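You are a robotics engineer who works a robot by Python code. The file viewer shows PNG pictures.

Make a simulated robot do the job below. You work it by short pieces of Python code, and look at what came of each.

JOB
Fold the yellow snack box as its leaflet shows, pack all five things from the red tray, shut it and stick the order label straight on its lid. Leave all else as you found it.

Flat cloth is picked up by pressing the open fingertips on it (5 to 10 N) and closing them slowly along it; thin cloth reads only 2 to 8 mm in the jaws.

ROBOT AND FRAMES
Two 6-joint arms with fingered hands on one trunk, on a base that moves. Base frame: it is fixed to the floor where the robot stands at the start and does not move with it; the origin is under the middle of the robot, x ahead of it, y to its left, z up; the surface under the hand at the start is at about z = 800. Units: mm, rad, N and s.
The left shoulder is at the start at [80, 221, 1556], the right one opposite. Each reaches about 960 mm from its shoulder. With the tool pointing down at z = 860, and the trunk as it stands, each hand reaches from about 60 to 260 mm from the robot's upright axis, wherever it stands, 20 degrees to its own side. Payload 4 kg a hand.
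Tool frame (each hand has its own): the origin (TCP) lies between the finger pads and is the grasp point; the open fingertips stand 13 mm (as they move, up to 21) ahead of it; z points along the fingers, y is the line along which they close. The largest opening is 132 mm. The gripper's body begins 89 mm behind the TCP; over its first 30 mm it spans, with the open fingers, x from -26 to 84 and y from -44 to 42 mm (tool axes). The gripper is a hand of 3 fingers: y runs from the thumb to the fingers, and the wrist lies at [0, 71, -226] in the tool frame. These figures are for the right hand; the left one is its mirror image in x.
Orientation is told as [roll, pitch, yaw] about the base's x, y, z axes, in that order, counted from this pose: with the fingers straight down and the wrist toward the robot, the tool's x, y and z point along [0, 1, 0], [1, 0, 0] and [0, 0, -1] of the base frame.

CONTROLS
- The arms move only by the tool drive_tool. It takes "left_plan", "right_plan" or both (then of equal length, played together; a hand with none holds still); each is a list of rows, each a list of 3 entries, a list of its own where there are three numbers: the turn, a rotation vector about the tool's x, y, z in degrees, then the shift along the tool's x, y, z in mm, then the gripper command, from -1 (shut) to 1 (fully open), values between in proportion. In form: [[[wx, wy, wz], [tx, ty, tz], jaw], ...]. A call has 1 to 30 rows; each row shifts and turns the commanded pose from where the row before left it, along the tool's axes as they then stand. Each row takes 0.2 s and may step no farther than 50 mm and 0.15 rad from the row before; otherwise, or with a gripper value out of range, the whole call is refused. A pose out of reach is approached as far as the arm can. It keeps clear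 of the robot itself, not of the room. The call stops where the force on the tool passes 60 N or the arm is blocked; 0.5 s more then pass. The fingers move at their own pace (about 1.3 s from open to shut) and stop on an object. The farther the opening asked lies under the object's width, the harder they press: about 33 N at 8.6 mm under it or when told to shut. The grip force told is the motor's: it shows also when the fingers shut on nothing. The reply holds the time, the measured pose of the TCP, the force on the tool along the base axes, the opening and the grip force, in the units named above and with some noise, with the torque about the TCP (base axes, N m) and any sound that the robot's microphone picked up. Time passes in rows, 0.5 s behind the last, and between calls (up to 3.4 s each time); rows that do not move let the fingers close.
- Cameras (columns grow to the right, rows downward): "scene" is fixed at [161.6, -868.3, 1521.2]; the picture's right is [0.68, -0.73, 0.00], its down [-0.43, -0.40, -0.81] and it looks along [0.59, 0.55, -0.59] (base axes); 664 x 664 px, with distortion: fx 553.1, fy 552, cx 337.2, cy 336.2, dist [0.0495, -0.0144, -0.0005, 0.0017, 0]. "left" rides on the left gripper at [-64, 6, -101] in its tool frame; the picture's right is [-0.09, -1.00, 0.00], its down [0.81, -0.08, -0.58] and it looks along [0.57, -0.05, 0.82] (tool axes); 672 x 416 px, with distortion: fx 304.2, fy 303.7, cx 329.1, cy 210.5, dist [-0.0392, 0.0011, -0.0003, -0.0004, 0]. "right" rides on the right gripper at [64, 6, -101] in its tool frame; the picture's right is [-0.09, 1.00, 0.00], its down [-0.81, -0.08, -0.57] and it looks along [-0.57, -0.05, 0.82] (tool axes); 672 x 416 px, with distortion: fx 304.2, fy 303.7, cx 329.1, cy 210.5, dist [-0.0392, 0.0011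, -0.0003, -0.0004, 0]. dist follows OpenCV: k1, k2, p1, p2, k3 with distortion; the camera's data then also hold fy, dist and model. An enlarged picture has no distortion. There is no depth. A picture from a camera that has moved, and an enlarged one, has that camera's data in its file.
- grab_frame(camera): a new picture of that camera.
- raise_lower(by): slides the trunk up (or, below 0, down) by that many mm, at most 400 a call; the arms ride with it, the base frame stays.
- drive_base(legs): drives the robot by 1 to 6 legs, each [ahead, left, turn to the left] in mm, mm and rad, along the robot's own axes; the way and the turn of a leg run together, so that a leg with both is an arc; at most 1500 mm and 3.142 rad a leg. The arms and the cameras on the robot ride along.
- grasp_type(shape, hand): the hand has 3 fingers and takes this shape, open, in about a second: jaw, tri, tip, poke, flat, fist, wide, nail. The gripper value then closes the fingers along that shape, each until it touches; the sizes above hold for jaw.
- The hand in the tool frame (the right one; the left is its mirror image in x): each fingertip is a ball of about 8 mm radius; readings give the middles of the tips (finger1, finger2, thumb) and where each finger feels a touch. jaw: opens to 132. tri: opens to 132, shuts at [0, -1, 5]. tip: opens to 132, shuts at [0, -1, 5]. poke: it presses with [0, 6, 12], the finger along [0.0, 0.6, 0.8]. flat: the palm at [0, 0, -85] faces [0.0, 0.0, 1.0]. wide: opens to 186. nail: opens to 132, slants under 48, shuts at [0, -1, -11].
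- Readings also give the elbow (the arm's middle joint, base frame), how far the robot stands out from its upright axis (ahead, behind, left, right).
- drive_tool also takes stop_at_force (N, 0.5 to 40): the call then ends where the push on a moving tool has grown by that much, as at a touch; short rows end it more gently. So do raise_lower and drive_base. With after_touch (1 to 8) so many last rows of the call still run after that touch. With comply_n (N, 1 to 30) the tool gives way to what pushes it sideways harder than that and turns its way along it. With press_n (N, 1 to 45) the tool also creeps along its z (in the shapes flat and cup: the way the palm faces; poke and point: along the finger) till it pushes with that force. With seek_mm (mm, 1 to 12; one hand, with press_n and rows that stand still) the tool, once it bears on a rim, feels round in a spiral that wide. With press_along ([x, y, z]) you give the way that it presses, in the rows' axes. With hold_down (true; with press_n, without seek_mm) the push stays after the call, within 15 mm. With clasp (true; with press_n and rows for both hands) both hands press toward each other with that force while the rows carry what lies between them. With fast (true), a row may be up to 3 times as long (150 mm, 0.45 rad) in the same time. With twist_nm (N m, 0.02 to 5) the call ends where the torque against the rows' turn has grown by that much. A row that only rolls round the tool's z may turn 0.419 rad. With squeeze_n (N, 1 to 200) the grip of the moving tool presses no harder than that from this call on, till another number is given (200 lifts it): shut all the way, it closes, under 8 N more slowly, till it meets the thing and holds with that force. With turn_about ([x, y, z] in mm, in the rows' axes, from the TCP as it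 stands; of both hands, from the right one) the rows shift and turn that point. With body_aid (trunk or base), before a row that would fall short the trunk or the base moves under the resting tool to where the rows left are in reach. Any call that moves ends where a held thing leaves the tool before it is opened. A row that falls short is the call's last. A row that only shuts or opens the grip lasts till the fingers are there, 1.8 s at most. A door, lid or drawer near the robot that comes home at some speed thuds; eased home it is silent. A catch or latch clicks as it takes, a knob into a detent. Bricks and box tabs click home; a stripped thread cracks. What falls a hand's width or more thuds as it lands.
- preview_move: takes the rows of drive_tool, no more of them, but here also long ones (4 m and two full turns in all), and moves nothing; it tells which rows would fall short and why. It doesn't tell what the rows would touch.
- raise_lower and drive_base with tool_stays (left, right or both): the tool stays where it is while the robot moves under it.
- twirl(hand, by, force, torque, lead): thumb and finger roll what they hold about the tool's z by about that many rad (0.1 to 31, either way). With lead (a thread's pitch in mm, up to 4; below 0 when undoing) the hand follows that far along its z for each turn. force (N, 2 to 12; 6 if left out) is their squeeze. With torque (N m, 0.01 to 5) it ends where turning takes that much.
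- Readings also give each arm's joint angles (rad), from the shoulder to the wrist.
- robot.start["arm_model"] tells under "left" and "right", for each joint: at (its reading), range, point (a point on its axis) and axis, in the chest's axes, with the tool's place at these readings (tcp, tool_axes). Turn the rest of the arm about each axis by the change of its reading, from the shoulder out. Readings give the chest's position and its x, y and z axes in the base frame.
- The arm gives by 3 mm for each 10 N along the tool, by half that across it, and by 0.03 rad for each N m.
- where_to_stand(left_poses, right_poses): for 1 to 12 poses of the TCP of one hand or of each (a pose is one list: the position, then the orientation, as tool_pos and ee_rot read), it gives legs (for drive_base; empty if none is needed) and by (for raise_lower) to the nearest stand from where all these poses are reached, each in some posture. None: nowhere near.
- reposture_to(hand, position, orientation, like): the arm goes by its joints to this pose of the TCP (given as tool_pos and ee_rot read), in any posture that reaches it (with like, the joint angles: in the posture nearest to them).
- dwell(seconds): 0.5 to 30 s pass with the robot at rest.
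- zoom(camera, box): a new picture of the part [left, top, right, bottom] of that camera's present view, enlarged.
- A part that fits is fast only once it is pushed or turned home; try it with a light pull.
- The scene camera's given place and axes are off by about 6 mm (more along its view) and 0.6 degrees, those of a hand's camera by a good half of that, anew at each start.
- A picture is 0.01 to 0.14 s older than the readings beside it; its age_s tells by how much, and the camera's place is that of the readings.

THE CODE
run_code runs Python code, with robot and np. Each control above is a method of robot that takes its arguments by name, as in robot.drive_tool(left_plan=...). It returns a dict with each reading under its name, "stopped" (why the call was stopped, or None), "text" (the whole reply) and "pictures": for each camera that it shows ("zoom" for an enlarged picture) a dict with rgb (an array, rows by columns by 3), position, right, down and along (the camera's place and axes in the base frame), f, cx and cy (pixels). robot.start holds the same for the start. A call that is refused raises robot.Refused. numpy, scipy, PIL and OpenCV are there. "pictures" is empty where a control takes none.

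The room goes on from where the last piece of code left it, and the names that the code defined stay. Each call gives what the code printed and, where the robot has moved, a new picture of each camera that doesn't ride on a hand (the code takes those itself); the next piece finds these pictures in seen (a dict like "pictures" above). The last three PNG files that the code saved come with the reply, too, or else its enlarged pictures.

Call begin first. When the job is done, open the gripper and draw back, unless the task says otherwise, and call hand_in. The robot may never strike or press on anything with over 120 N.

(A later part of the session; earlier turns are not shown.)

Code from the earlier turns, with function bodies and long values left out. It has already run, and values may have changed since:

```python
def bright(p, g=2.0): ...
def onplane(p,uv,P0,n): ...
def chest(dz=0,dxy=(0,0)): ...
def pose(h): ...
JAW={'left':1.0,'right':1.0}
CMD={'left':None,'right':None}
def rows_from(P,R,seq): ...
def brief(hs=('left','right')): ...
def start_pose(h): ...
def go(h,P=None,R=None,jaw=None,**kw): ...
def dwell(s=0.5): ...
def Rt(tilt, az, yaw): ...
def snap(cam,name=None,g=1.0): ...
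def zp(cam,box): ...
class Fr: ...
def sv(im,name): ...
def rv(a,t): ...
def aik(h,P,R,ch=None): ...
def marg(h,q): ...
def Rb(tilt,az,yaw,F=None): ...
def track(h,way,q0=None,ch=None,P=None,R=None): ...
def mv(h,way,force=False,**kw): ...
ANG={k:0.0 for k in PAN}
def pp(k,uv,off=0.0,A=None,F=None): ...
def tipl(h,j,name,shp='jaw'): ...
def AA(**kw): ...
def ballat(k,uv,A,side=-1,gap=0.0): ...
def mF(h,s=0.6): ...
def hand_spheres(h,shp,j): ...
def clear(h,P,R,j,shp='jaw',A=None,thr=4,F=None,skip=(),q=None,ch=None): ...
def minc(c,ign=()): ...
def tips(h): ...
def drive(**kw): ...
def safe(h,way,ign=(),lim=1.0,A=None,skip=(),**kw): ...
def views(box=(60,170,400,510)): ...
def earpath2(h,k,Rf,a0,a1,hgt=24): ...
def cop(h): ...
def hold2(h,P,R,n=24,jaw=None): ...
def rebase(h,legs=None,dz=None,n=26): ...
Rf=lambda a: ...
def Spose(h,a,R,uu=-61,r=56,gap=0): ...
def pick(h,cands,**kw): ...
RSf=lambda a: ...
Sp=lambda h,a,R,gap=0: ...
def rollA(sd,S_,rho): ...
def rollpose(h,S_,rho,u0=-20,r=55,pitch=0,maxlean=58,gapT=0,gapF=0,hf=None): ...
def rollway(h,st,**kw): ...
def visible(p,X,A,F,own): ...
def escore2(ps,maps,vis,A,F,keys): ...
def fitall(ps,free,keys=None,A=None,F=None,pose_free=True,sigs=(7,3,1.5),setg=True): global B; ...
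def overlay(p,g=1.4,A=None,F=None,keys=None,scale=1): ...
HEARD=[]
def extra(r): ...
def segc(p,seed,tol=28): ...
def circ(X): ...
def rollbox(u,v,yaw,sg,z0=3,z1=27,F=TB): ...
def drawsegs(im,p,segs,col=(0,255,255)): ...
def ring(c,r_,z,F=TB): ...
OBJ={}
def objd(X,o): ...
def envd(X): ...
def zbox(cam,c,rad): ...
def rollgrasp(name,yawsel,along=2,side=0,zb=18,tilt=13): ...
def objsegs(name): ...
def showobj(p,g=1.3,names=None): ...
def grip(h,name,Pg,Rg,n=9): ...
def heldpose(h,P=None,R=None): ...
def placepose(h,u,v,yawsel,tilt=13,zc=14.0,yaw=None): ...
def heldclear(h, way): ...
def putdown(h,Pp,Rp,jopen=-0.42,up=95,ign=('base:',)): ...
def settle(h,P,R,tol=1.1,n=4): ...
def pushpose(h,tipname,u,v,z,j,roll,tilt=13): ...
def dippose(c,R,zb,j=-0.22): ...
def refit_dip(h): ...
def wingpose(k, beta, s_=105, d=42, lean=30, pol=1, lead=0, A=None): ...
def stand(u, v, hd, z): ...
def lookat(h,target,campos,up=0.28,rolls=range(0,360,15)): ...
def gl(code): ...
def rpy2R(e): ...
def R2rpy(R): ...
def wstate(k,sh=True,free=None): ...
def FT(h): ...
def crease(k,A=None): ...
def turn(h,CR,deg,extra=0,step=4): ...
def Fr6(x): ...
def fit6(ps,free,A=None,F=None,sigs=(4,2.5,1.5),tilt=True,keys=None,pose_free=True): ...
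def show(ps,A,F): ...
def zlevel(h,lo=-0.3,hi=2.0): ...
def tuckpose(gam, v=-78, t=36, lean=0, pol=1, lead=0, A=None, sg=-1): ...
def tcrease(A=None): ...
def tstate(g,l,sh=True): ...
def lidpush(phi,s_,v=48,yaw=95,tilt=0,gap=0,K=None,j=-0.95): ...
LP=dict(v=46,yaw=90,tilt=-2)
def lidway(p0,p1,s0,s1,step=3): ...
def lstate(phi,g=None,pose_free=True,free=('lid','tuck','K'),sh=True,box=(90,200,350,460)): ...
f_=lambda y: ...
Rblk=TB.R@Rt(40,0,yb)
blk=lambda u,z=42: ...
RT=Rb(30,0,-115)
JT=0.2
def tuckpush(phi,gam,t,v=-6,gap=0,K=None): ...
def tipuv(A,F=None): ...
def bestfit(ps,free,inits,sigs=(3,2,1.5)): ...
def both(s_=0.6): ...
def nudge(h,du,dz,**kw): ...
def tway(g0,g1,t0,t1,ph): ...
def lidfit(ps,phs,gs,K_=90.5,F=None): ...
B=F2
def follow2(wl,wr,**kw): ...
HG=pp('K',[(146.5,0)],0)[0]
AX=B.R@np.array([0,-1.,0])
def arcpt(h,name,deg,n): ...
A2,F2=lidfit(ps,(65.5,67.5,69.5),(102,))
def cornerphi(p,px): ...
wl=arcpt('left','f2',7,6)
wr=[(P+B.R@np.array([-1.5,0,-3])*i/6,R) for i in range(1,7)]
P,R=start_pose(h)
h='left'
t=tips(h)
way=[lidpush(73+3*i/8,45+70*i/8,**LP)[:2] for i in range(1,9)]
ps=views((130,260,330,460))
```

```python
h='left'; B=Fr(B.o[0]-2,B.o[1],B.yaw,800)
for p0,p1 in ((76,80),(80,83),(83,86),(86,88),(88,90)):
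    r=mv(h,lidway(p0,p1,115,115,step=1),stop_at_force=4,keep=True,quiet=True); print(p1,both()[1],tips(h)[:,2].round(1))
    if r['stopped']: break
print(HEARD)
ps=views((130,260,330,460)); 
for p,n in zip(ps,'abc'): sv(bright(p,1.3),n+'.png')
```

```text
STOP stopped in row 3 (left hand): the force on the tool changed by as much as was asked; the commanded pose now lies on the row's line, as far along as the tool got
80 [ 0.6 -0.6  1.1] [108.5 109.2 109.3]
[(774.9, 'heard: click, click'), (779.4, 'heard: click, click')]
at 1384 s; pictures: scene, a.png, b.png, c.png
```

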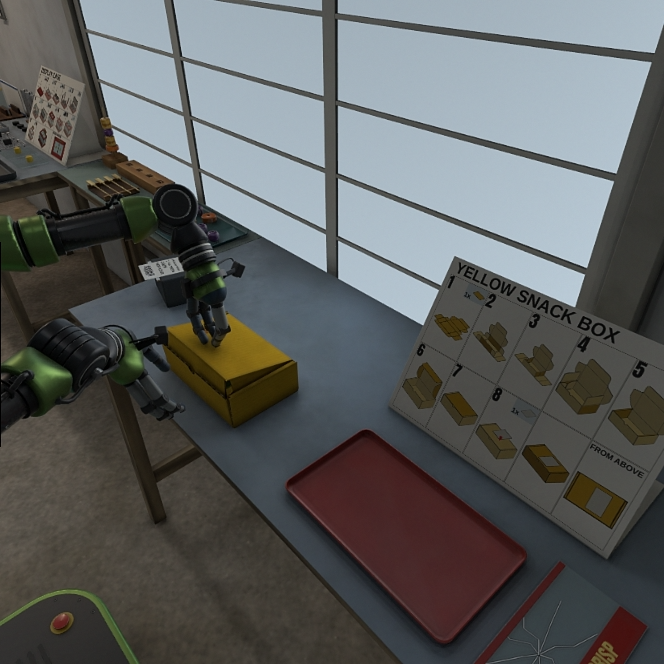

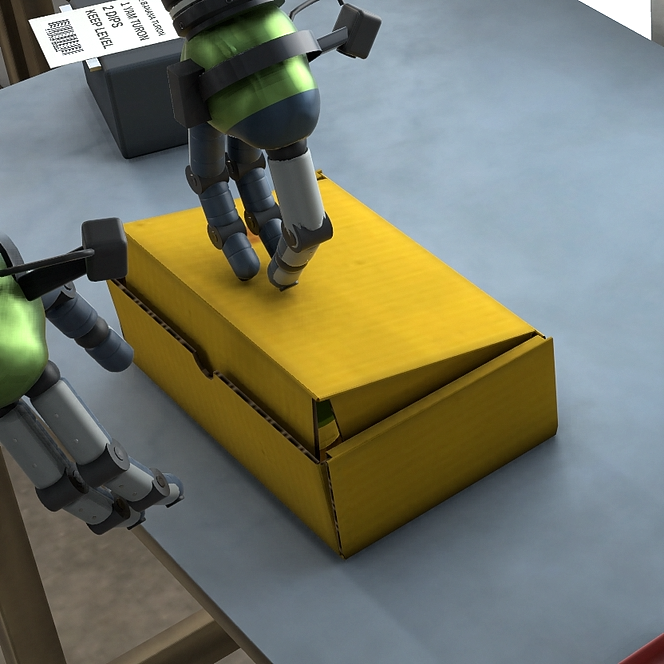

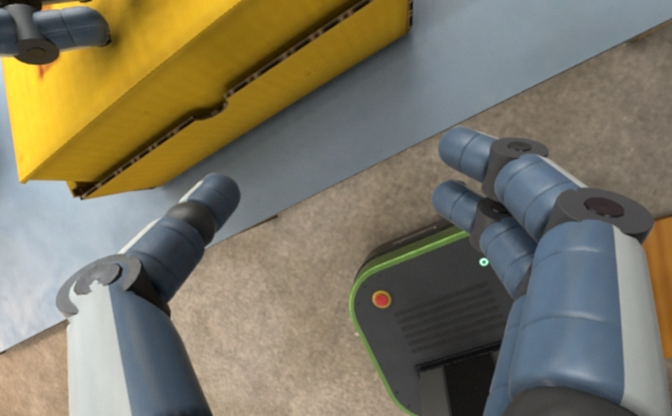

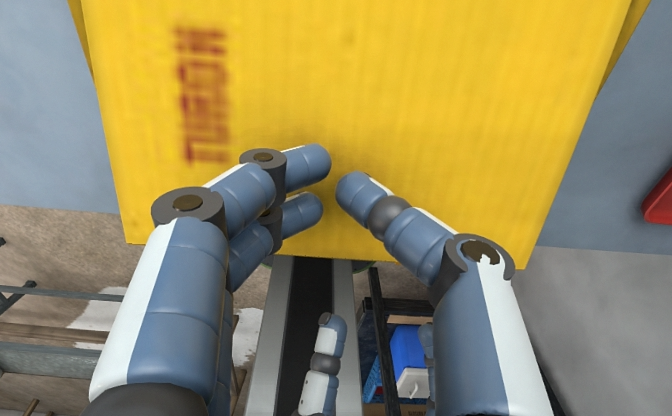

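```python
h='left'; CMD[h]=None; P,R=pose(h)
for dz in (3,6,10):
    go(h,P+[0,0,dz],R,quiet=True,keep=True); f,tc=mF(h); print(dz,f.round(1),tc)
ps=views((130,260,330,460)); sv(bright(ps[0],1.3),'a.png')
z=zbox('scene',B.w([-65,-103,80]),40); sv(bright(z,2.5),'b.png')
```

```text
3 [-0.2 -0.  -0.1] 
6 [ 0.2 -0.1 -0.3] 
10 [-0.2  0.   0.3]
at 1388 s; pictures: scene, a.png, b.png
```

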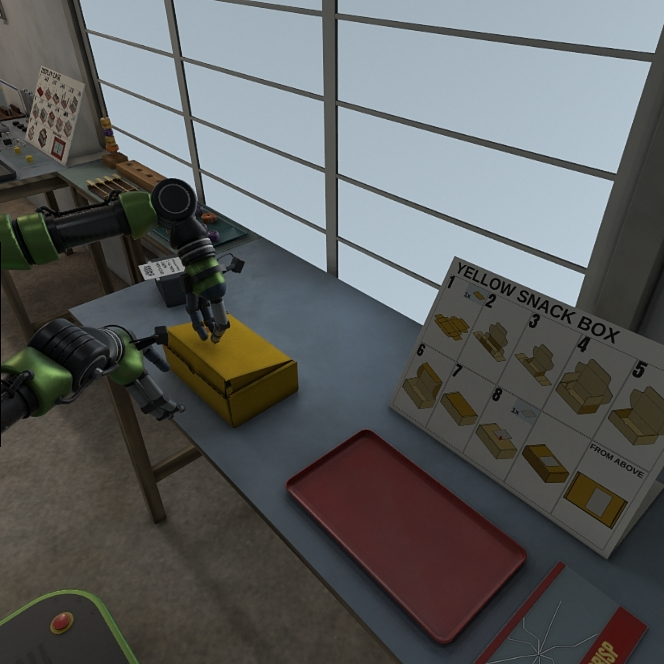

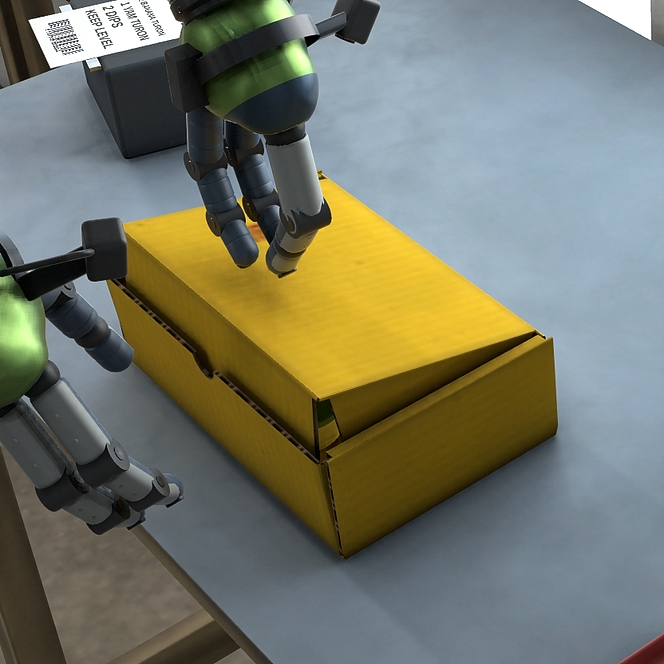

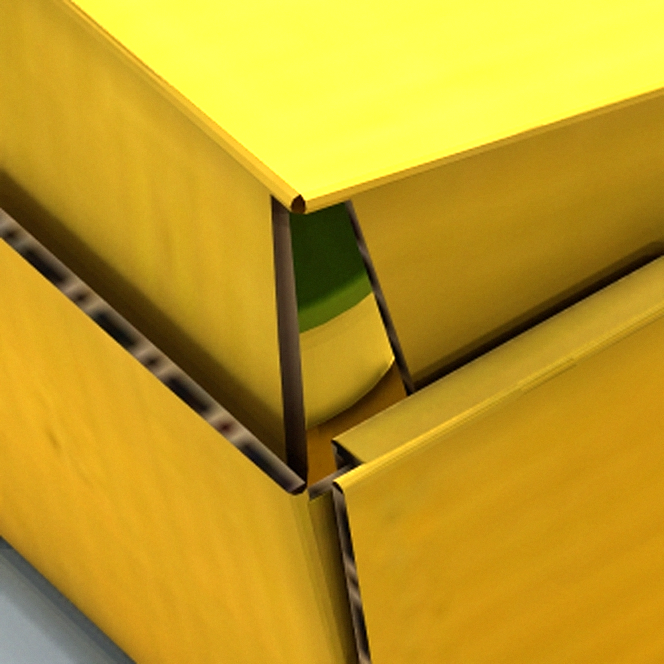

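```python
ANG.update(K=91.5,lid=75.5,tuck=94,F=87); CMD['left']=None
ps=views((130,260,330,460)); A2,F2=fit6(ps,['lid','K','F'],tilt=False,sigs=(2,1.3)); B=F2; ANG.update(A2)
safe('left',[(B.w([-60,60,150]),Rb(10,0,90),0.5)],squeeze_n=200)
c=lookat('left',B.w([-20,104,42]),B.w([-215,104,220]),up=0.22); print(len(c)); pick('left',c); dwell(1)
p=snap('left'); print(B.b(p['position']).round(1)); sv(bright(p,1.2),'a.png')
z=zbox('left',B.w([-70,104,86]),24); sv(bright(z,2.2),'b.png'); sv(overlay(z,g=2.2),'c.png')
```

```text
fit6 [ 635.1 -131.6   -4.4    0.     0.     0. ] {'lid': 76.9, 'K': 92.0, 'F': 86.8} score 95
  L [581.  -66.8 947.2] [-10.2   0.2  85. ] F [ 0.3  1.1 -0.2] w 91.4 g 0.1 q [-0.19  0.11  0.    1.68  0.66 -1.49  1.74]
9
  L [503.5  -7.7 925.9] [-65.1 -26.   62.5] F [-0.3  0.5  0.1] w 131.0 g 0.0 q [-0.01 -0.47  0.    1.84  0.96 -0.95  0.08]
[-216.3  103.1  225.1]
at 1394 s; pictures: scene, a.png, b.png, c.png
```

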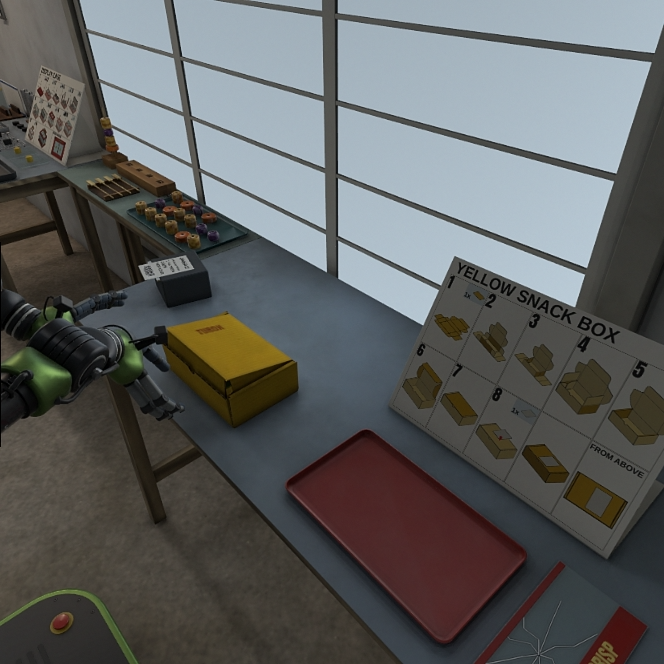

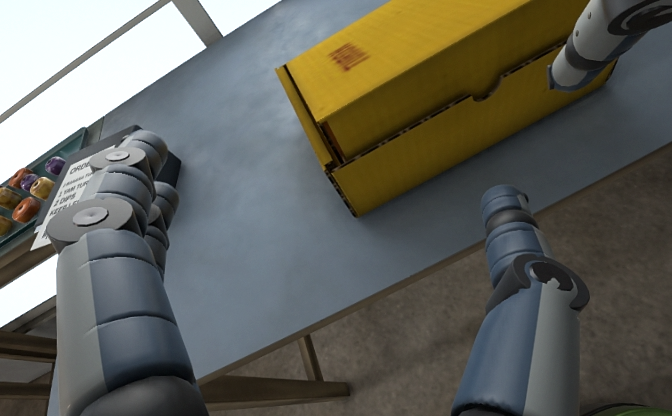

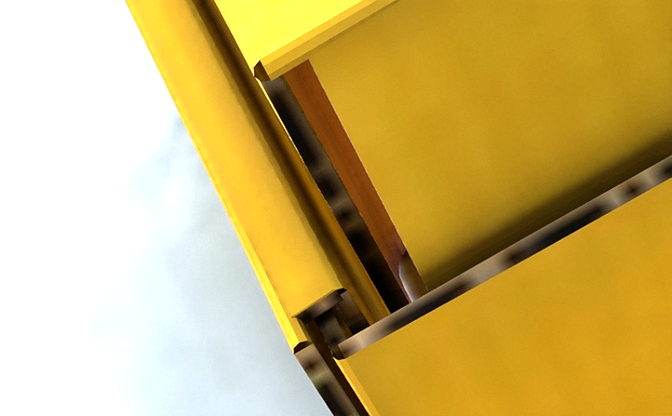

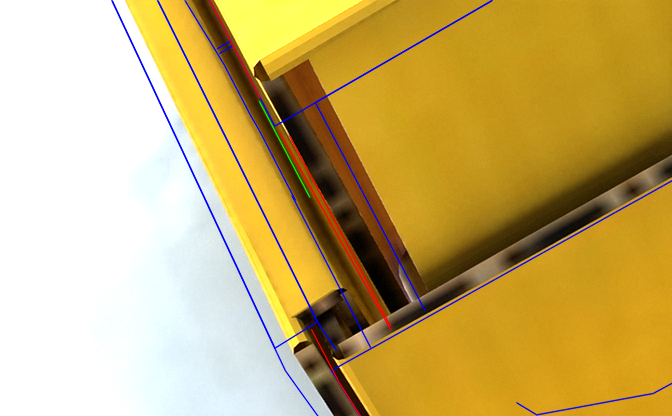

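```python
z=zbox('left',B.w([-70,102,84]),13); sv(bright(z,3),'c.png')
safe('right',[(B.w([-190,-90,130]),Rb(35,0,-100),1.0)],squeeze_n=200)
c=lookat('right',B.w([-20,-103,42]),B.w([-215,-103,215]),up=0.22); print(len(c)); pick('right',c); dwell(1)
p=snap('right'); print(B.b(p['position']).round(1)); sv(bright(p,1.2),'a.png')
z=zbox('right',B.w([-70,-103,86]),24); sv(bright(z,2.2),'b.png')
```

```text
R [ 437.3 -206.8  930.8] [  34.7    5.7 -102.8] F [0.6 0.2 0.4] w 131.2 g 0.1 q [-0.35 -0.5   0.    2.05  0.64 -0.76  1.58]
11
  R [ 488.3 -221.   921.1] [ 70.6   1.7 -98.5] F [-0.6  1.  -0.7] w 131.2 g 0.0 q [-0.41 -0.47  0.    1.69  1.98 -0.28 -0.24]
[-216.2 -100.2  213.1]
at 1398 s; pictures: scene, c.png, a.png, b.png
```

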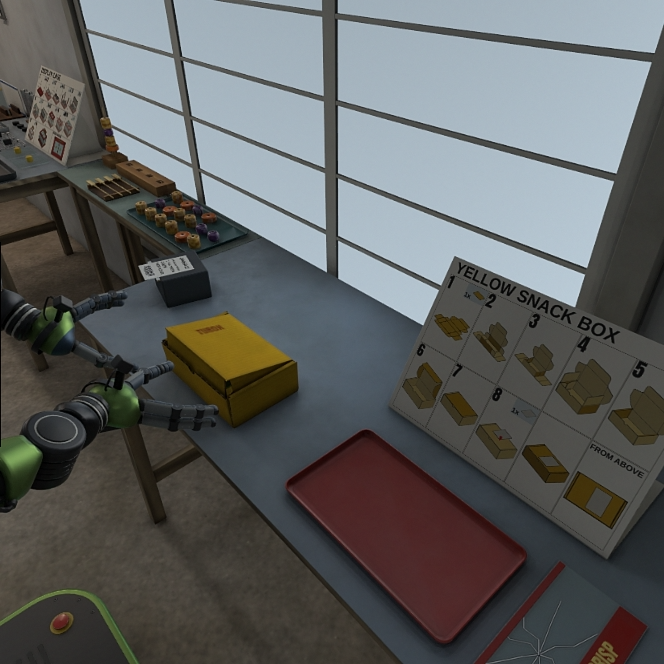

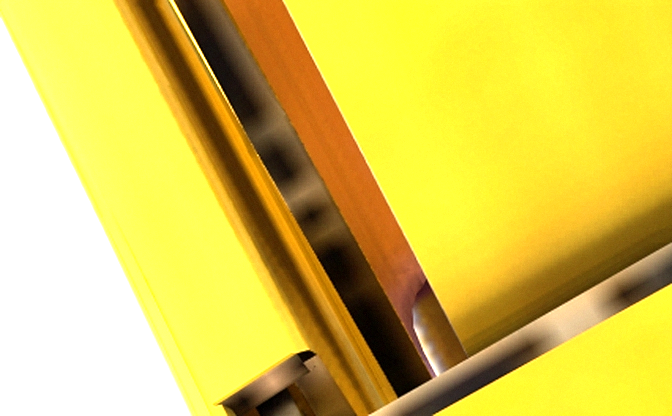

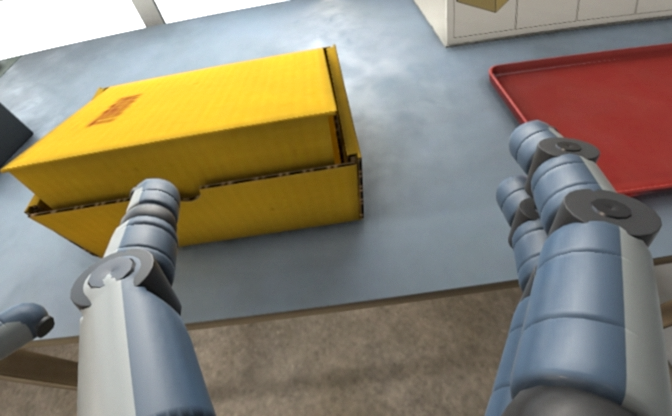

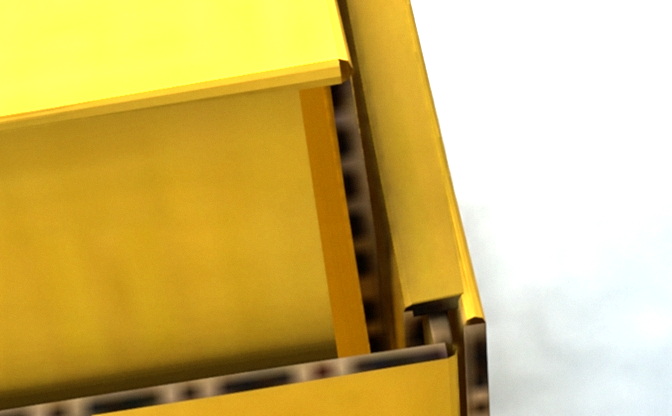

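```python
ANG.update(K=92,lid=75)
safe('right',[(B.w([-170,-110,140]),Rb(40,0,-100),0.2)])
h='left'; LP['v']=60; Pc,Rc,_,_=lidpush(77,115,gap=5,**LP)
safe(h,[(B.w([-90,110,170]),Rb(30,0,80),-0.95),(Pc+[0,0,30],Rc,-1),(Pc,Rc,-1)]); dwell(1.0); t=tips(h); print(t.round(1))
P0_=pose(h)[0]
r=go(h,P0_-[0,0,12],Rc,step=1.5,stop_at_force=2,quiet=True); P0_=pose(h)[0]; print(tips(h).round(1))
for dz in (1.5,3,4.5,6,7.5):
    go(h,P0_-[0,0,dz],Rc,quiet=True,keep=True); f,tc=mF(h); print(dz,f.round(1),tips(h)[:,2].round(1))
    if f[2]>7.5: break
go(h,P0_+[0,0,15],Rc,quiet=True)
sv(bright(zp('scene',(130,260,330,460)),1.3),'a.png')
```

```text
R [ 458.1 -226.5  941.3] [  39.6    6.5 -101.9] F [ 0.3 -0.1 -0.4] w 73.3 g 0.0 q [-0.24 -0.5   0.    2.04  0.77 -0.76  1.36]
  L [613.9 -75.1 919.3] [ 2.3 -0.1 85.7] F [ 0.4 -0.6  1. ] w 0.0 g 7.8 q [-0.18  0.34  0.    1.3   0.69 -1.54  1.78]
[[-12.9  54.8 116.6]
 [-37.4  54.9 117.3]
 [-26.1  57.8 120.2]]
  STOP stopped in row 8 (left hand): the force on the tool changed by as much as was asked; the commanded pose now lies on the row's line, as far along as the tool got
[[-11.5  53.7 108.7]
 [-36.   53.7 109.2]
 [-23.5  58.1 112.2]]
1.5 [-0.4  0.9  3. ] [107.2 108.6 110.7]
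3 [-0.1  1.1  3.5] [105.9 107.6 109.4]
4.5 [0.6 1.4 6.2] [105.9 107.6 109.4]
6 [0.2 3.  7.9] [105.7 107.4 109.2]
at 1412 s; pictures: scene, a.png
```

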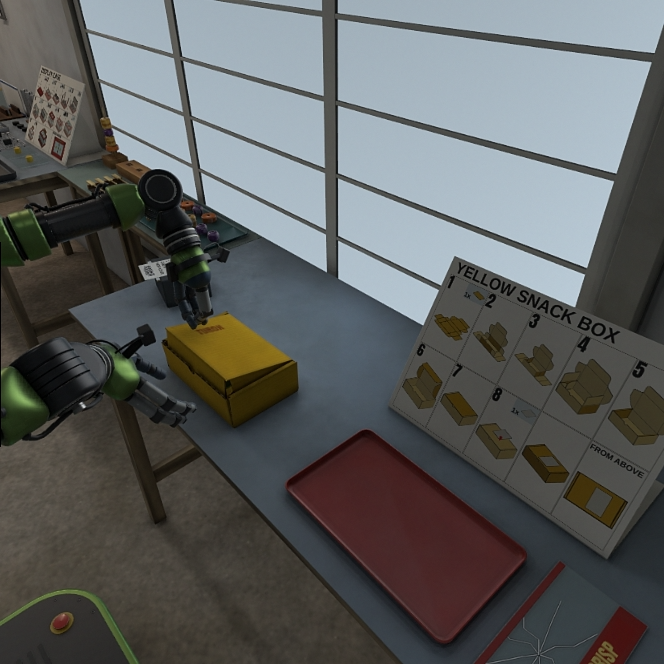

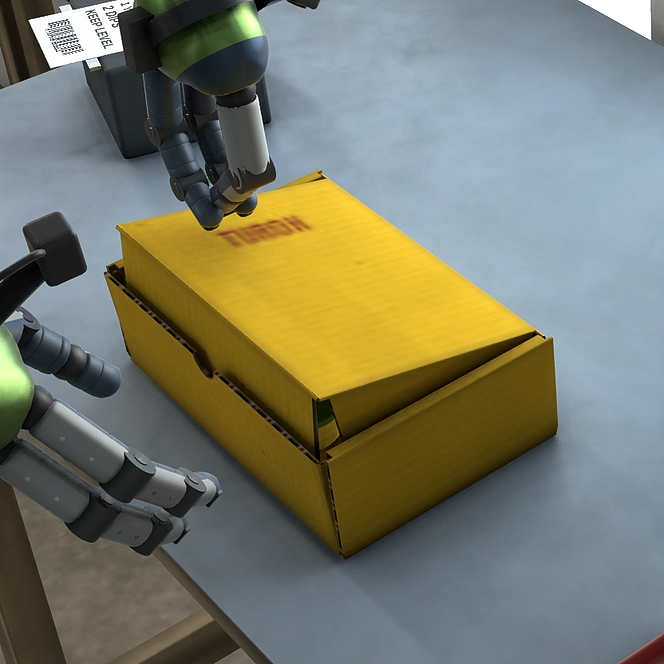

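```python
brief()
views()
```

```text
  L [615.3 -78.3 925.3] [ 1.7 -0.1 85.5] F [ 0.4 -1.  -0.2] w 0.0 g 32.8 q [-0.18  0.33  0.    1.33  0.69 -1.54  1.79]
  R [ 458.1 -226.5  941.4] [  39.8    6.4 -101.8] F [-0.7 -0.2  0.3] w 78.9 g 0.1 q [-0.25 -0.5   0.    2.04  0.77 -0.76  1.36]
at 1412 s; pictures: 2155_zoom.png
```

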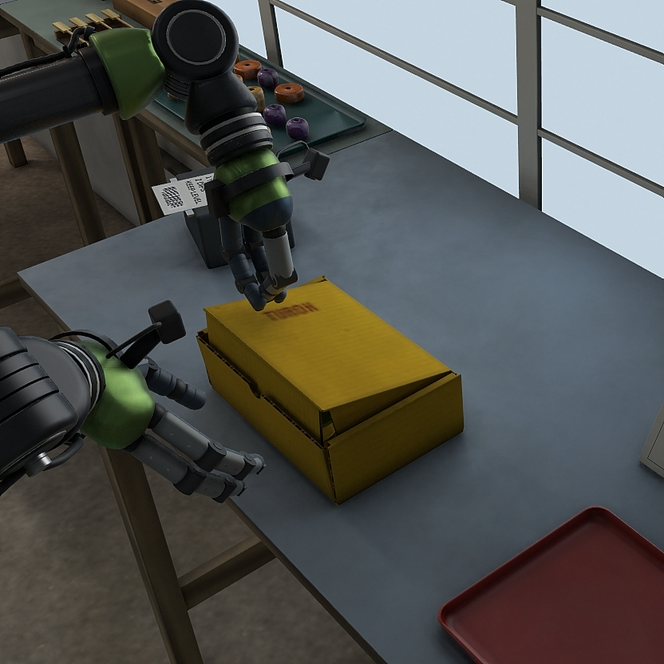

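```python
print(HG,AX,B.b(HG),RT,JT,LP,Rblk)
```

```text
[ 709.58 -138.67  872.73] [-0.08 -1.    0.  ] [74.78 -1.39 72.73] [[ 0.75 -0.44  0.5 ]
 [-0.49 -0.87 -0.04]
 [ 0.45 -0.21 -0.87]] 0.2 {'v': 60, 'yaw': 90, 'tilt': -2} [[ 0.75 -0.16  0.64]
 [-0.16 -0.99 -0.05]
 [ 0.64 -0.07 -0.77]]
at 1412 s; pictures: none, as the robot has not moved
```

```python
S,N=hand_spheres('left','jaw',-1)
for s,n in zip(S,N): print(n,s.round(0))
```

```text
f1p [-12.  30. -88.  10.]
f1p [-12.  31. -80.  10.]
f1p [-12.  32. -72.  10.]
f1p [-12.  34. -64.  10.]
f1p [-12.  35. -56.  10.]
f1p [-12.  36. -48.  10.]
f1m [-12.  37. -40.   9.]
f1m [-12.  34. -35.   9.]
f1m [-12.  32. -29.   9.]
f1m [-12.  29. -24.   9.]
f1m [-12.  26. -19.   9.]
f1m [-12.  24. -13.   9.]
f1d [-12.  21.  -8.   8.]
f1d [-12.  18.  -6.   8.]
f1d [-12.  14.  -5.   8.]
f1d [-12.  11.  -3.   8.]
f1d [-12.   8.  -1.   8.]
f1d [-12.   4.   0.   8.]
f1TIP [-12.   1.   2.   8.]
f2p [ 12.  30. -88.  10.]
f2p [ 12.  31. -80.  10.]
f2p [ 12.  32. -72.  10.]
f2p [ 12.  34. -64.  10.]
f2p [ 12.  35. -56.  10.]
f2p [ 12.  36. -48.  10.]
f2m [ 12.  37. -40.   9.]
f2m [ 12.  34. -35.   9.]
f2m [ 12.  32. -29.   9.]
f2m [ 12.  29. -24.   9.]
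f2m [ 12.  26. -19.   9.]
f2m [ 12.  24. -13.   9.]
f2d [12. 21. -8.  8.]
f2d [12. 18. -6.  8.]
f2d [12. 14. -5.  8.]
f2d [12. 11. -3.  8.]
f2d [12.  8. -1.  8.]
f2d [12.  4.  0.  8.]
f2TIP [12.  1.  2.  8.]
thp [ -0. -32. -87.  10.]
thp [ -0. -33. -79.  10.]
thp [ -0. -34. -71.  10.]
thp [ -0. -35. -62.  10.]
thp [ -0. -36. -54.  10.]
thp [ -0. -37. -46.  10.]
thm [ -0. -38. -38.   9.]
thm [ -0. -34. -34.   9.]
thm [ -0. -29. -30.   9.]
thm [ -0. -25. -26.   9.]
thm [ -0. -21. -23.   9.]
thm [ -0. -16. -19.   9.]
thd [ -0. -12. -15.   8.]
thd [ -0. -10. -13.   8.]
thd [ -0.  -7. -10.   8.]
thd [-0. -4. -8.  8.]
thd [-0. -2. -6.  8.]
thd [-0.  0. -3.  8.]
thTIP [-0.  3. -1.  8.]
body [  -0.   -3. -126.   40.]
body [  -0.  -20. -115.   28.]
body [  -0.   16. -115.   28.]
cam [ -66.    6. -113.   20.]
cam [ -66.    6. -128.   20.]
clamp [  48.   -2. -120.   14.]
flange [  -0.   20. -165.   40.]
flange [  -0.   45. -195.   42.]
wrist [  -0.   71. -226.   56.]
at 1412 s; pictures: none, as the robot has not moved
```

```python
import time
# update object models to the present box frame
for k,(u,v,z,yw) in dict(pink=(4,87,14,0),brown=(4,53,14,180),white=(4,-79.5,14,184),orange=(25,-11,14.7,0),green=(-27,-14.5,14.7,0)).items():
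    OBJ[k]=(OBJ[k][0],B.w([u,v,z]),B.yaw+yw)
rng=np.random.default_rng(1)
def score(h,x,tipn,A,ch):
    tilt,az,yaw,j,u=x; j=float(np.clip(j,-0.95,1)); u=float(np.clip(u,-14,10))
    R=Rb(tilt,az,yaw); P=B.w([u,87,34.5])-R@tipl(h,j,tipn)
    s=aik(h,P,R,ch)
    if not s: return -99,None
    q=max(s,key=lambda q:marg(h,q)); m=marg(h,q)
    if m<0: return -50+m*10,None
    c=clear(h,P,R,j,A=A,thr=25,q=q,ch=ch)
    c={k:(v+6 if k.split(':')[0] in OBJ else v) for k,v in c.items() if not (k.startswith('pink:'+tipn+'TIP') or k.startswith('pink:'+tipn+'d'))}
    mc=minc(c)
    return min(mc[0],12)+10*min(m-0.2,0),(mc,round(m,2))
def search(h,phi,ch,n=250,top=3,it=60):
    A=AA(lid=phi-2,K=92,tuck=75); res=[]
    for i in range(n):
        x=np.array([rng.uniform(10,60),rng.uniform(-70,80),rng.uniform(-180,180),rng.uniform(-0.95,1),rng.uniform(-14,10)]); t=rng.choice(['f1','f2','th'])
        res.append((score(h,x,t,A,ch)[0],x,t))
    res.sort(key=lambda r:-r[0]); out=[]
    for s,x,t in res[:top]:
        for i in range(it):
            x2=x+rng.normal(size=5)*[4,8,8,0.15,4]*(1 if i<it/2 else 0.5); s2,_=score(h,x2,t,A,ch)
            if s2>s: s,x=s2,x2
        out.append((round(s,1),x.round(2),str(t),score(h,x,t,A,ch)[1]))
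    return sorted(out,key=lambda r:-r[0])
t0=time.time()
for phi in (50,35):
    for h in ('left','right'):
        print(phi,h); 
        for r in search(h,phi,chest()): print('   ',r)
        print(time.time()-t0)
```

```text
50 left
    (5.4, array([ 49.97, -18.  ,  80.45,  -0.39,  -3.97]), 'th', ((5.4, 'wL:thp'), np.float64(0.9)))
    (0.4, array([  60.17,   -1.13, -107.52,    0.19,    4.3 ]), 'f1', ((0.4, 'wL:f2p'), np.float64(0.84)))
    (-0.8, array([ 51.61,  33.73, -38.52,   0.58,  -5.22]), 'f1', ((-0.8, 'tuck:body'), np.float64(0.32)))
3.7410519123077393
50 right
    (3.1, array([ 52.19,  -1.11, -61.41,  -0.37, -18.14]), 'f2', ((3.1, 'tuck:body'), np.float64(0.74)))
    (-0.7, array([ 50.33, -16.37, -99.51,  -0.51,  -6.49]), 'f2', ((-0.7, 'lid:cam'), np.float64(0.34)))
    (-9.0, array([  35.58,   32.21, -169.95,    0.78,   -2.92]), 'th', ((-9.0, 'table:f1m'), np.float64(0.77)))
7.125946044921875
35 left
    (11.3, array([ 50.62,  -6.11, -87.35,  -0.47,   1.38]), 'f1', ((11.3, 'SL:thTIP'), np.float64(0.9)))
    (10.2, array([ 44.61,  28.2 , -69.08,   0.67,  -9.73]), 'f1', ((10.2, 'IL:f2TIP'), np.float64(0.36)))
    (10.1, array([ 51.9 ,  11.84, -85.  ,   0.58,   2.12]), 'f1', ((10.1, 'F:f1p'), np.float64(0.67)))
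11.080141067504883
35 right
    (8.8, array([ 48.78,  13.79, -68.74,   0.37,   4.08]), 'f2', ((8.8, 'IL:f1TIP'), np.float64(0.7)))
    (1.3, array([ 19.29, -31.24, -85.85,   0.5 , -19.14]), 'f1', ((1.3, 'wL:f1p'), np.float64(0.39)))
    (-2.4, array([ 28.27,   7.42,  81.03,   0.61, -16.44]), 'f2', ((-2.4000000000000004, 'pink:f1TIP'), np.float64(0.51)))
14.719241857528687
at 1412 s; pictures: none, as the robot has not moved
```

```python
def wingball(side,phi,s_=118,d=7,gap=0):
    A=AA(lid=phi-2,K=92,wL=90,wR=90); k='wL' if side>0 else 'wR'
    return ballat(k,(146.5+s_,side*(105.5+d)),A,-1,gap),A
print(B.b(wingball(1,77)[0]),B.b(wingball(-1,77)[0]),B.b(wingball(1,30)[0]))
for h,side in (('left',1),('right',-1)):
    res=[]
    for j in (1.0,0.6):
      for fw in (0,10,20,30):
        for ln in (5,15,25):
          for yw in (90,100,80):
            R=B.R@rv([1,0,0],np.radians(-side*ln))@Rt(fw,0,side*yw); ps=[];cl=[]
            for phi in (77,50,30,10):
                c,A=wingball(side,phi); A['tuck']=94 if phi>65 else 76; P=c-R@tipl(h,j,'th'); ps.append((P,R))
                cl.append(minc(clear(h,P,R,j,A=A,thr=25),ign=('wL:thTIP','wR:thTIP','wL:thd','wR:thd','lid:thTIP','lid:thd')))
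            mm,mdq,qs=track(h,ps)
            res.append((min(c[0] for c in cl),round(mm,2),round(mdq,2),j,fw,ln,yw,min(cl)))
    res=[r for r in res if r[1]>0.15 and r[2]<0.4]; res.sort(key=lambda r:-min(r[0],8)-10*min(r[1],0.4))
    print(h); 
    for r in res[:8]: print('  ',r)
```

```text
[-44.05 114.75  92.43] [ -44.05 -114.75   92.43] [  7.44 114.75 171.4 ]
left
   (9.7, np.float64(0.45), np.float64(0.06), 1.0, 10, 15, 100, (9.7, 'TL:thTIP'))
   (9.7, np.float64(0.44), np.float64(0.07), 1.0, 10, 25, 100, (9.7, 'TL:thTIP'))
   (8.0, np.float64(0.46), np.float64(0.08), 1.0, 20, 5, 90, (8.0, 'wL:thm'))
   (9.7, np.float64(0.46), np.float64(0.1), 1.0, 20, 15, 90, (9.7, 'TL:thTIP'))
   (9.7, np.float64(0.5), np.float64(0.09), 1.0, 20, 15, 100, (9.7, 'TL:thTIP'))
   (9.7, np.float64(0.46), np.float64(0.1), 1.0, 20, 25, 90, (9.7, 'TL:thTIP'))
   (9.7, np.float64(0.5), np.float64(0.09), 1.0, 20, 25, 100, (9.7, 'TL:thTIP'))
   (9.7, np.float64(0.5), np.float64(0.11), 1.0, 30, 15, 90, (9.7, 'TL:thTIP'))
right
   (9.7, np.float64(0.46), np.float64(0.13), 1.0, 10, 15, 100, (9.7, 'TR:thTIP'))
   (9.7, np.float64(0.45), np.float64(0.14), 1.0, 10, 25, 100, (9.7, 'TR:thTIP'))
   (8.0, np.float64(0.47), np.float64(0.13), 1.0, 20, 5, 90, (8.0, 'wR:thm'))
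   (9.7, np.float64(0.47), np.float64(0.13), 1.0, 20, 15, 90, (9.7, 'TR:thTIP'))
   (9.7, np.float64(0.57), np.float64(0.12), 1.0, 20, 15, 100, (9.7, 'TR:thTIP'))
   (9.7, np.float64(0.47), np.float64(0.14), 1.0, 20, 25, 90, (9.7, 'TR:thTIP'))
   (9.7, np.float64(0.58), np.float64(0.14), 1.0, 20, 25, 100, (9.7, 'TR:thTIP'))
   (9.7, np.float64(0.57), np.float64(0.1), 1.0, 30, 15, 90, (9.7, 'TR:thTIP'))
at 1412 s; pictures: none, as the robot has not moved
```

```python
RC={h:B.R@rv([1,0,0],np.radians(-sd*18))@Rt(20,0,sd*95) for h,sd in (('left',1),('right',-1))}
SD={'left':1,'right':-1}
def claspP(h,phi,gap=0,s_=118,d=7): return wingball(SD[h],phi,s_,d,gap)[0]-RC[h]@tipl(h,1.0,'th')
for h in RC: print(h,clear(h,claspP(h,77),RC[h],1.0,A=AA(wR=90),thr=6))
up=np.array([0,0,1.])
PL=claspP('left',77,10); PR=claspP('right',77,10)
safe('left',[(pose('left')[0]+50*up,None,-1),(PL+90*up,RC['left'],1.0),(PL,RC['left'],1.0)],lim=3)
safe('right',[(PR+70*up+B.R@np.array([-20,-10,0]),RC['right'],1.0),(PR,RC['right'],1.0)],lim=3)
settle('left',PL,RC['left']); settle('right',PR,RC['right'])
print(both())
ps=views((60,170,400,510))
sv(overlay(ps[0]),'a.png'); sv(overlay(ps[1]),'b.png'); sv(overlay(ps[2]),'c.png')
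```

```text
left {'lid:thd': 3.5, 'lid:thTIP': 2.9, 'wL:thd': 1.7, 'wL:thTIP': 0.0}
right {'lid:thd': 3.5, 'lid:thTIP': 2.9, 'wR:thd': 1.7, 'wR:thTIP': 0.0}
  L [598.6  69.2 873.3] [-18.1  19.8  90.7] F [ 0.1 -0.4  0.1] w 131.1 g 0.1 q [ 0.3   0.06  0.    1.4   1.09 -1.45  1.16]
  R [ 566.9 -322.2  869.3] [ 18.3  19.5 -99.4] F [ 0.7 -0.1  0.3] w 132.0 g 0.0 q [ 0.26  0.05  0.    1.4   1.09 -1.43  1.17]
settled [-0.5 -0.3  0.4]
settled [ 0.1  0.1 -0.1]
(array([ 0.1, -0.3, -0.4]), array([-0.1,  0.1,  0. ]))
at 1420 s; pictures: scene, a.png, b.png, c.png
```

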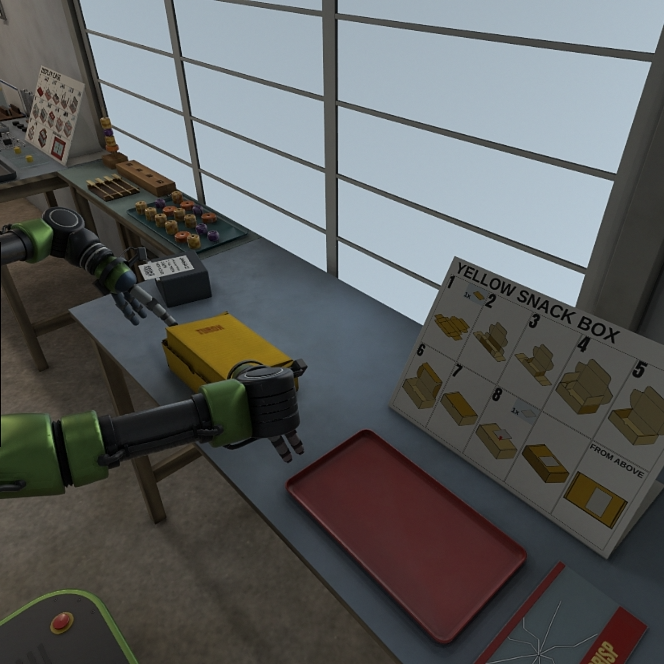

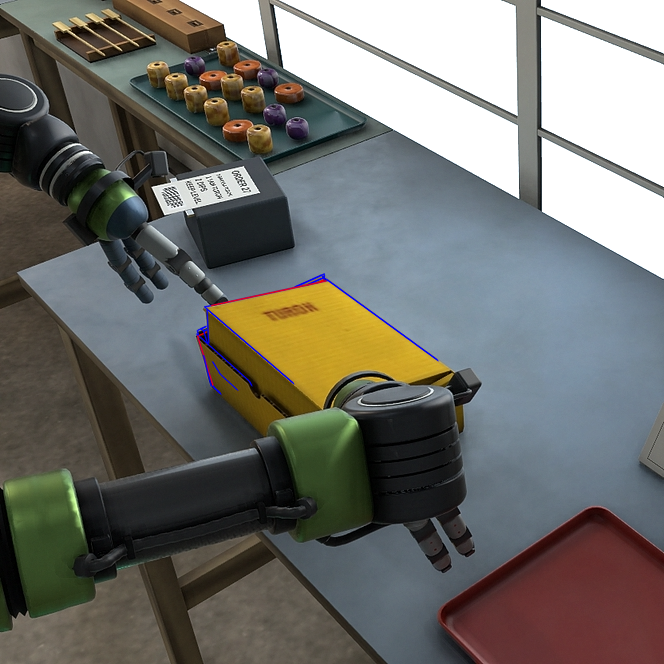

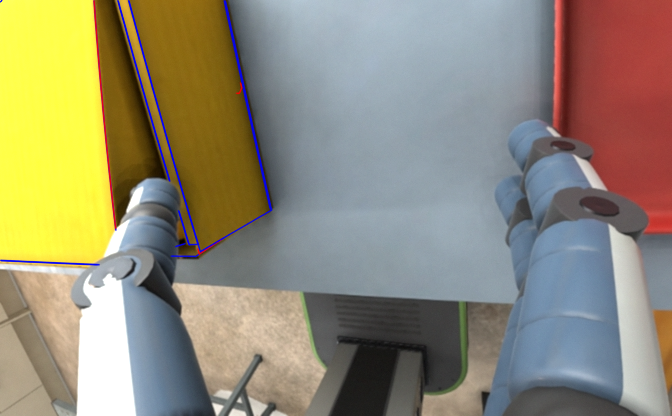

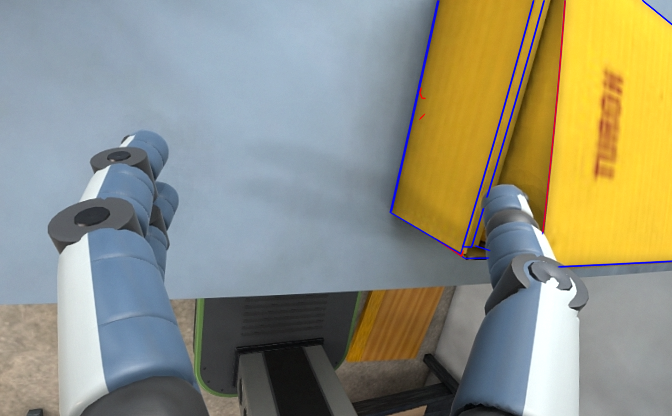

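```python
def claspgo(phis,gaps,**kw):
    gaps=np.broadcast_to(gaps,(len(phis),))
    return follow2([(claspP('left',p,g),RC['left'],1.0) for p,g in zip(phis,gaps)],[(claspP('right',p,g),RC['right'],1.0) for p,g in zip(phis,gaps)],**kw)
claspgo([77,77,77],[7,4,2])
for g in (2,1,0,-0.8,-1.6,-2.4,-3.2,-4):
    claspgo([77],[g]); fr,fl=both(); print(g,fr,fl,B.b(pose('right')[0]+pose('right')[1]@tipl('right',1,'th')).round(1),B.b(pose('left')[0]+pose('left')[1]@tipl('left',1,'th')).round(1))
    GAP=g
    if (fl[1]-fr[1])/2>2.8: break
ps=views((60,170,400,510))
sv(overlay(ps[0]),'a.png'); sv(overlay(ps[1]),'b.png'); sv(overlay(ps[2]),'c.png')
```

```text
2 [ 0.1 -1.2 -0.1] [ 0.2  0.2 -0. ] [ -42.9 -117.1   93.5] [-43.4 116.8  92.5]
1 [ 0.1 -2.3 -0.1] [-0.3  1.3  0.8] [ -43.6 -116.6   94.7] [-43.3 116.2  92.2]
0 [ 0.5 -2.3 -0.2] [-0.4  1.5 -0.1] [ -44.4 -116.7   94. ] [-42.1 115.2  92.4]
-0.8 [-0.2 -2.9  0.3] [ 0.7  2.  -0.8] [ -44.2 -116.9   94.4] [-43.2 114.8  92.6]
-1.6 [-0.3 -3.7  1. ] [ 0.   2.7 -0.7] [ -42.6 -115.1   93.9] [-43.  114.6  92.6]
at 1427 s; pictures: scene, a.png, b.png, c.png
```

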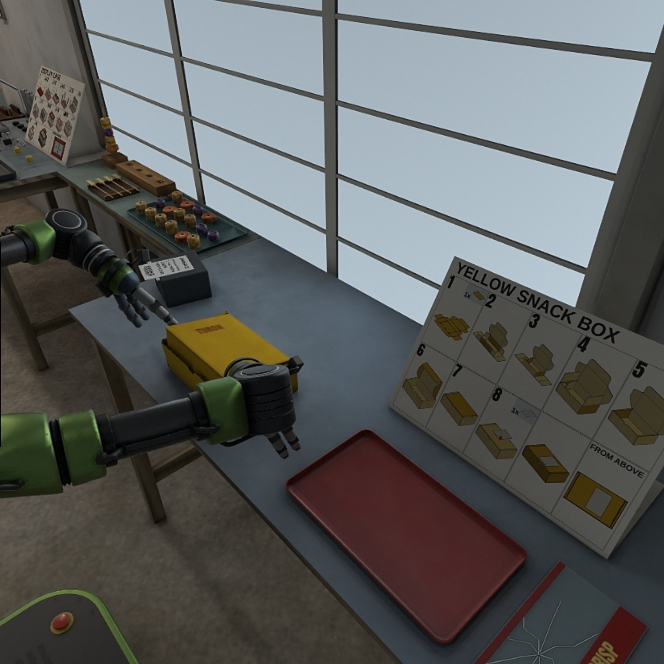

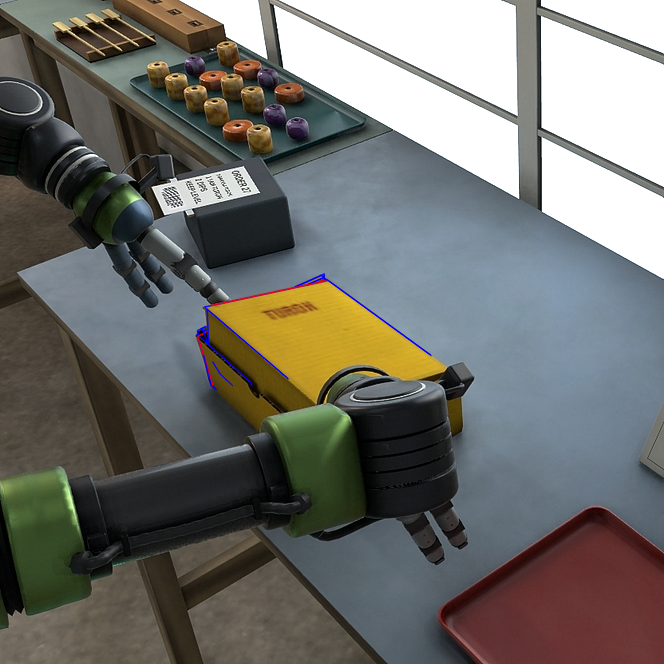

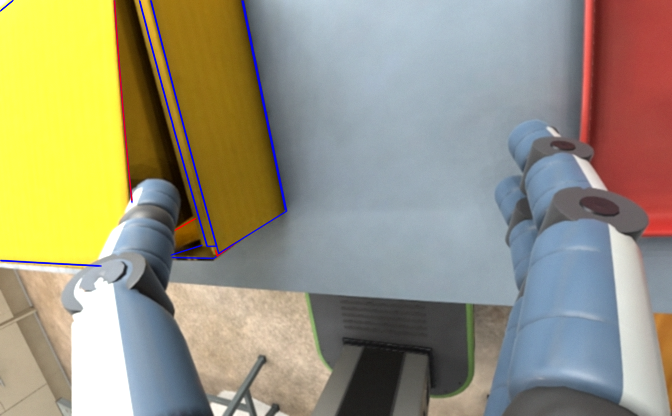

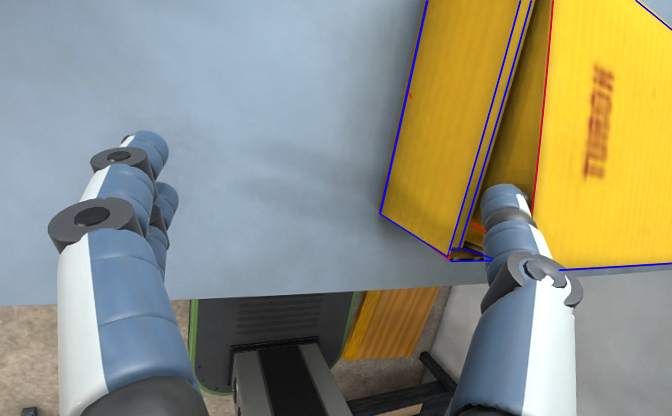

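```python
GAP=-2.0
claspgo([77,76,75,74,73,72],GAP); print(both())
claspgo([71,70,69,68,67],GAP); print(both())
ps=views((60,170,400,510)); A=AA(lid=65,tuck=99)
sv(overlay(ps[0],A=A),'a.png'); sv(overlay(ps[1],A=A),'b.png'); sv(overlay(ps[2],A=A),'c.png')
```

```text
(array([ 0.2, -1.1,  0.1]), array([-0.6,  1.4, -0. ]))
(array([-0. , -1.7,  0.6]), array([-0.7,  1.6,  0.3]))
at 1432 s; pictures: scene, a.png, b.png, c.png
```

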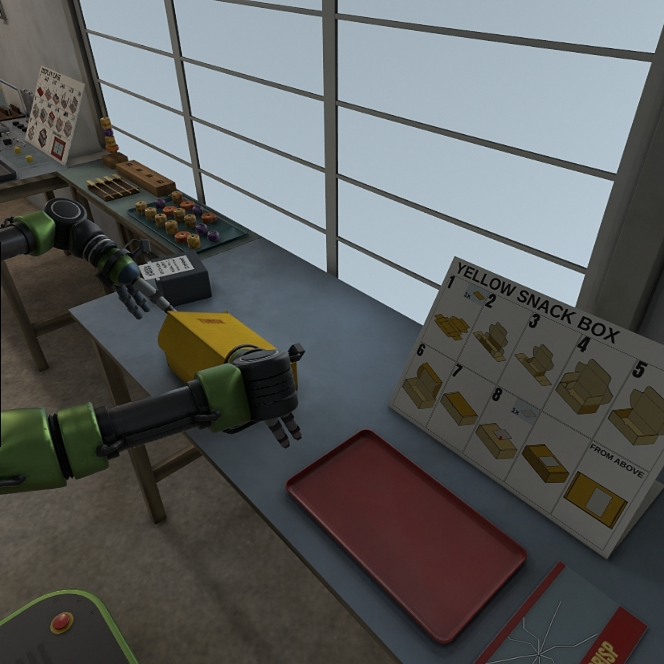

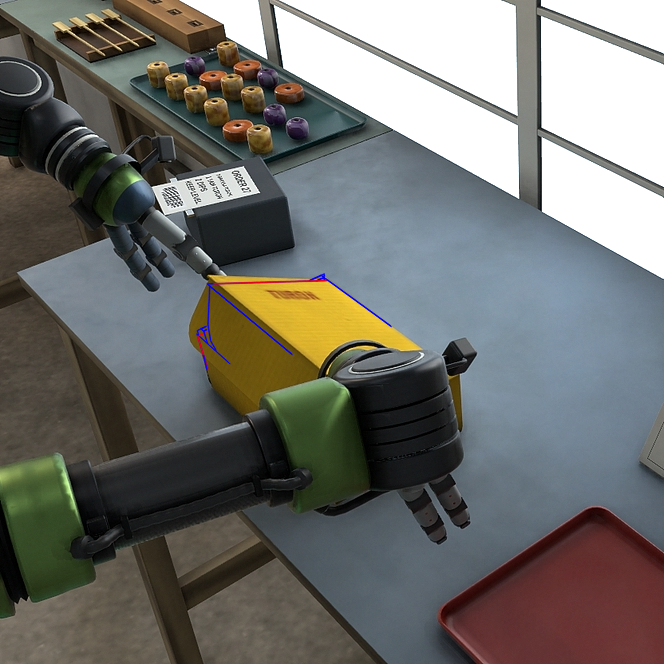

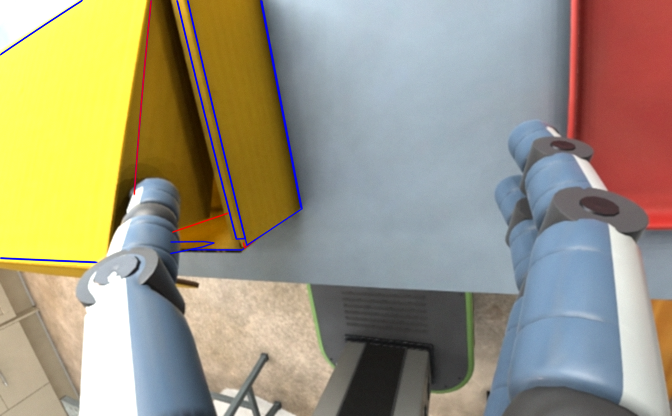

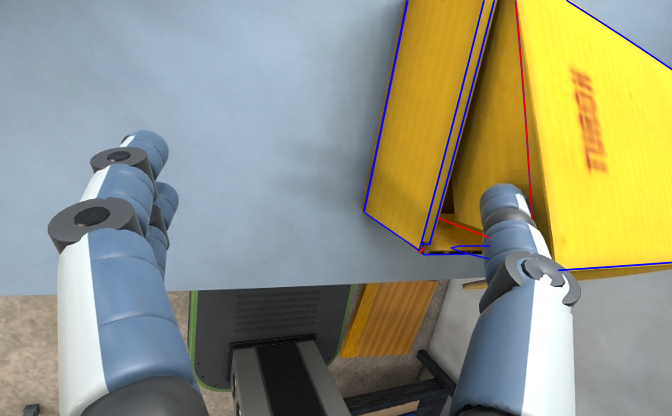

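```python
claspgo([67,67,67],[2,8,16]); dwell(0.6)
ps=views((60,170,400,510))
best=None
for ph in (50,54,58,62):
    try:
        out=fitall(ps,('lid','tuck','wL','wR'),A=AA(lid=ph-2,tuck=76,wL=90,wR=87),pose_free=False,setg=False)
        print(ph,out if not isinstance(out,tuple) else [o if not isinstance(o,dict) else {k:round(float(o[k]),1) for k in ('lid','tuck','wL','wR')} for o in out])
    except Exception as e: print(e)
A=AA(lid=56,tuck=76)
sv(overlay(ps[0],A=A),'a.png'); sv(overlay(ps[1],A=A),'b.png'); sv(overlay(ps[2],A=A),'c.png')
```

```text
fit Fr(635.1,-131.6,-4.35) [-5.66 -1.97] {'lid': 63.1, 'tuck': 73.2, 'wL': 112.1, 'wR': 109.3} score 78
50 [{'lid': 63.1, 'tuck': 73.2, 'wL': 112.1, 'wR': 109.3}, Fr(635.1,-131.6,-4.35)]
fit Fr(635.1,-131.6,-4.35) [-5.66 -1.97] {'lid': 60.5, 'tuck': 76.8, 'wL': 112.8, 'wR': 111.7} score 98
54 [{'lid': 60.5, 'tuck': 76.8, 'wL': 112.8, 'wR': 111.7}, Fr(635.1,-131.6,-4.35)]
fit Fr(635.1,-131.6,-4.35) [-5.66 -1.97] {'lid': 60.8, 'tuck': 76.3, 'wL': 110.5, 'wR': 110.2} score 95
58 [{'lid': 60.8, 'tuck': 76.3, 'wL': 110.5, 'wR': 110.2}, Fr(635.1,-131.6,-4.35)]
fit Fr(635.1,-131.6,-4.35) [-5.66 -1.97] {'lid': 61.0, 'tuck': 76.0, 'wL': 107.6, 'wR': 96.4} score 94
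62 [{'lid': 61.0, 'tuck': 76.0, 'wL': 107.6, 'wR': 96.4}, Fr(635.1,-131.6,-4.35)]
at 1434 s; pictures: scene, a.png, b.png, c.png
```

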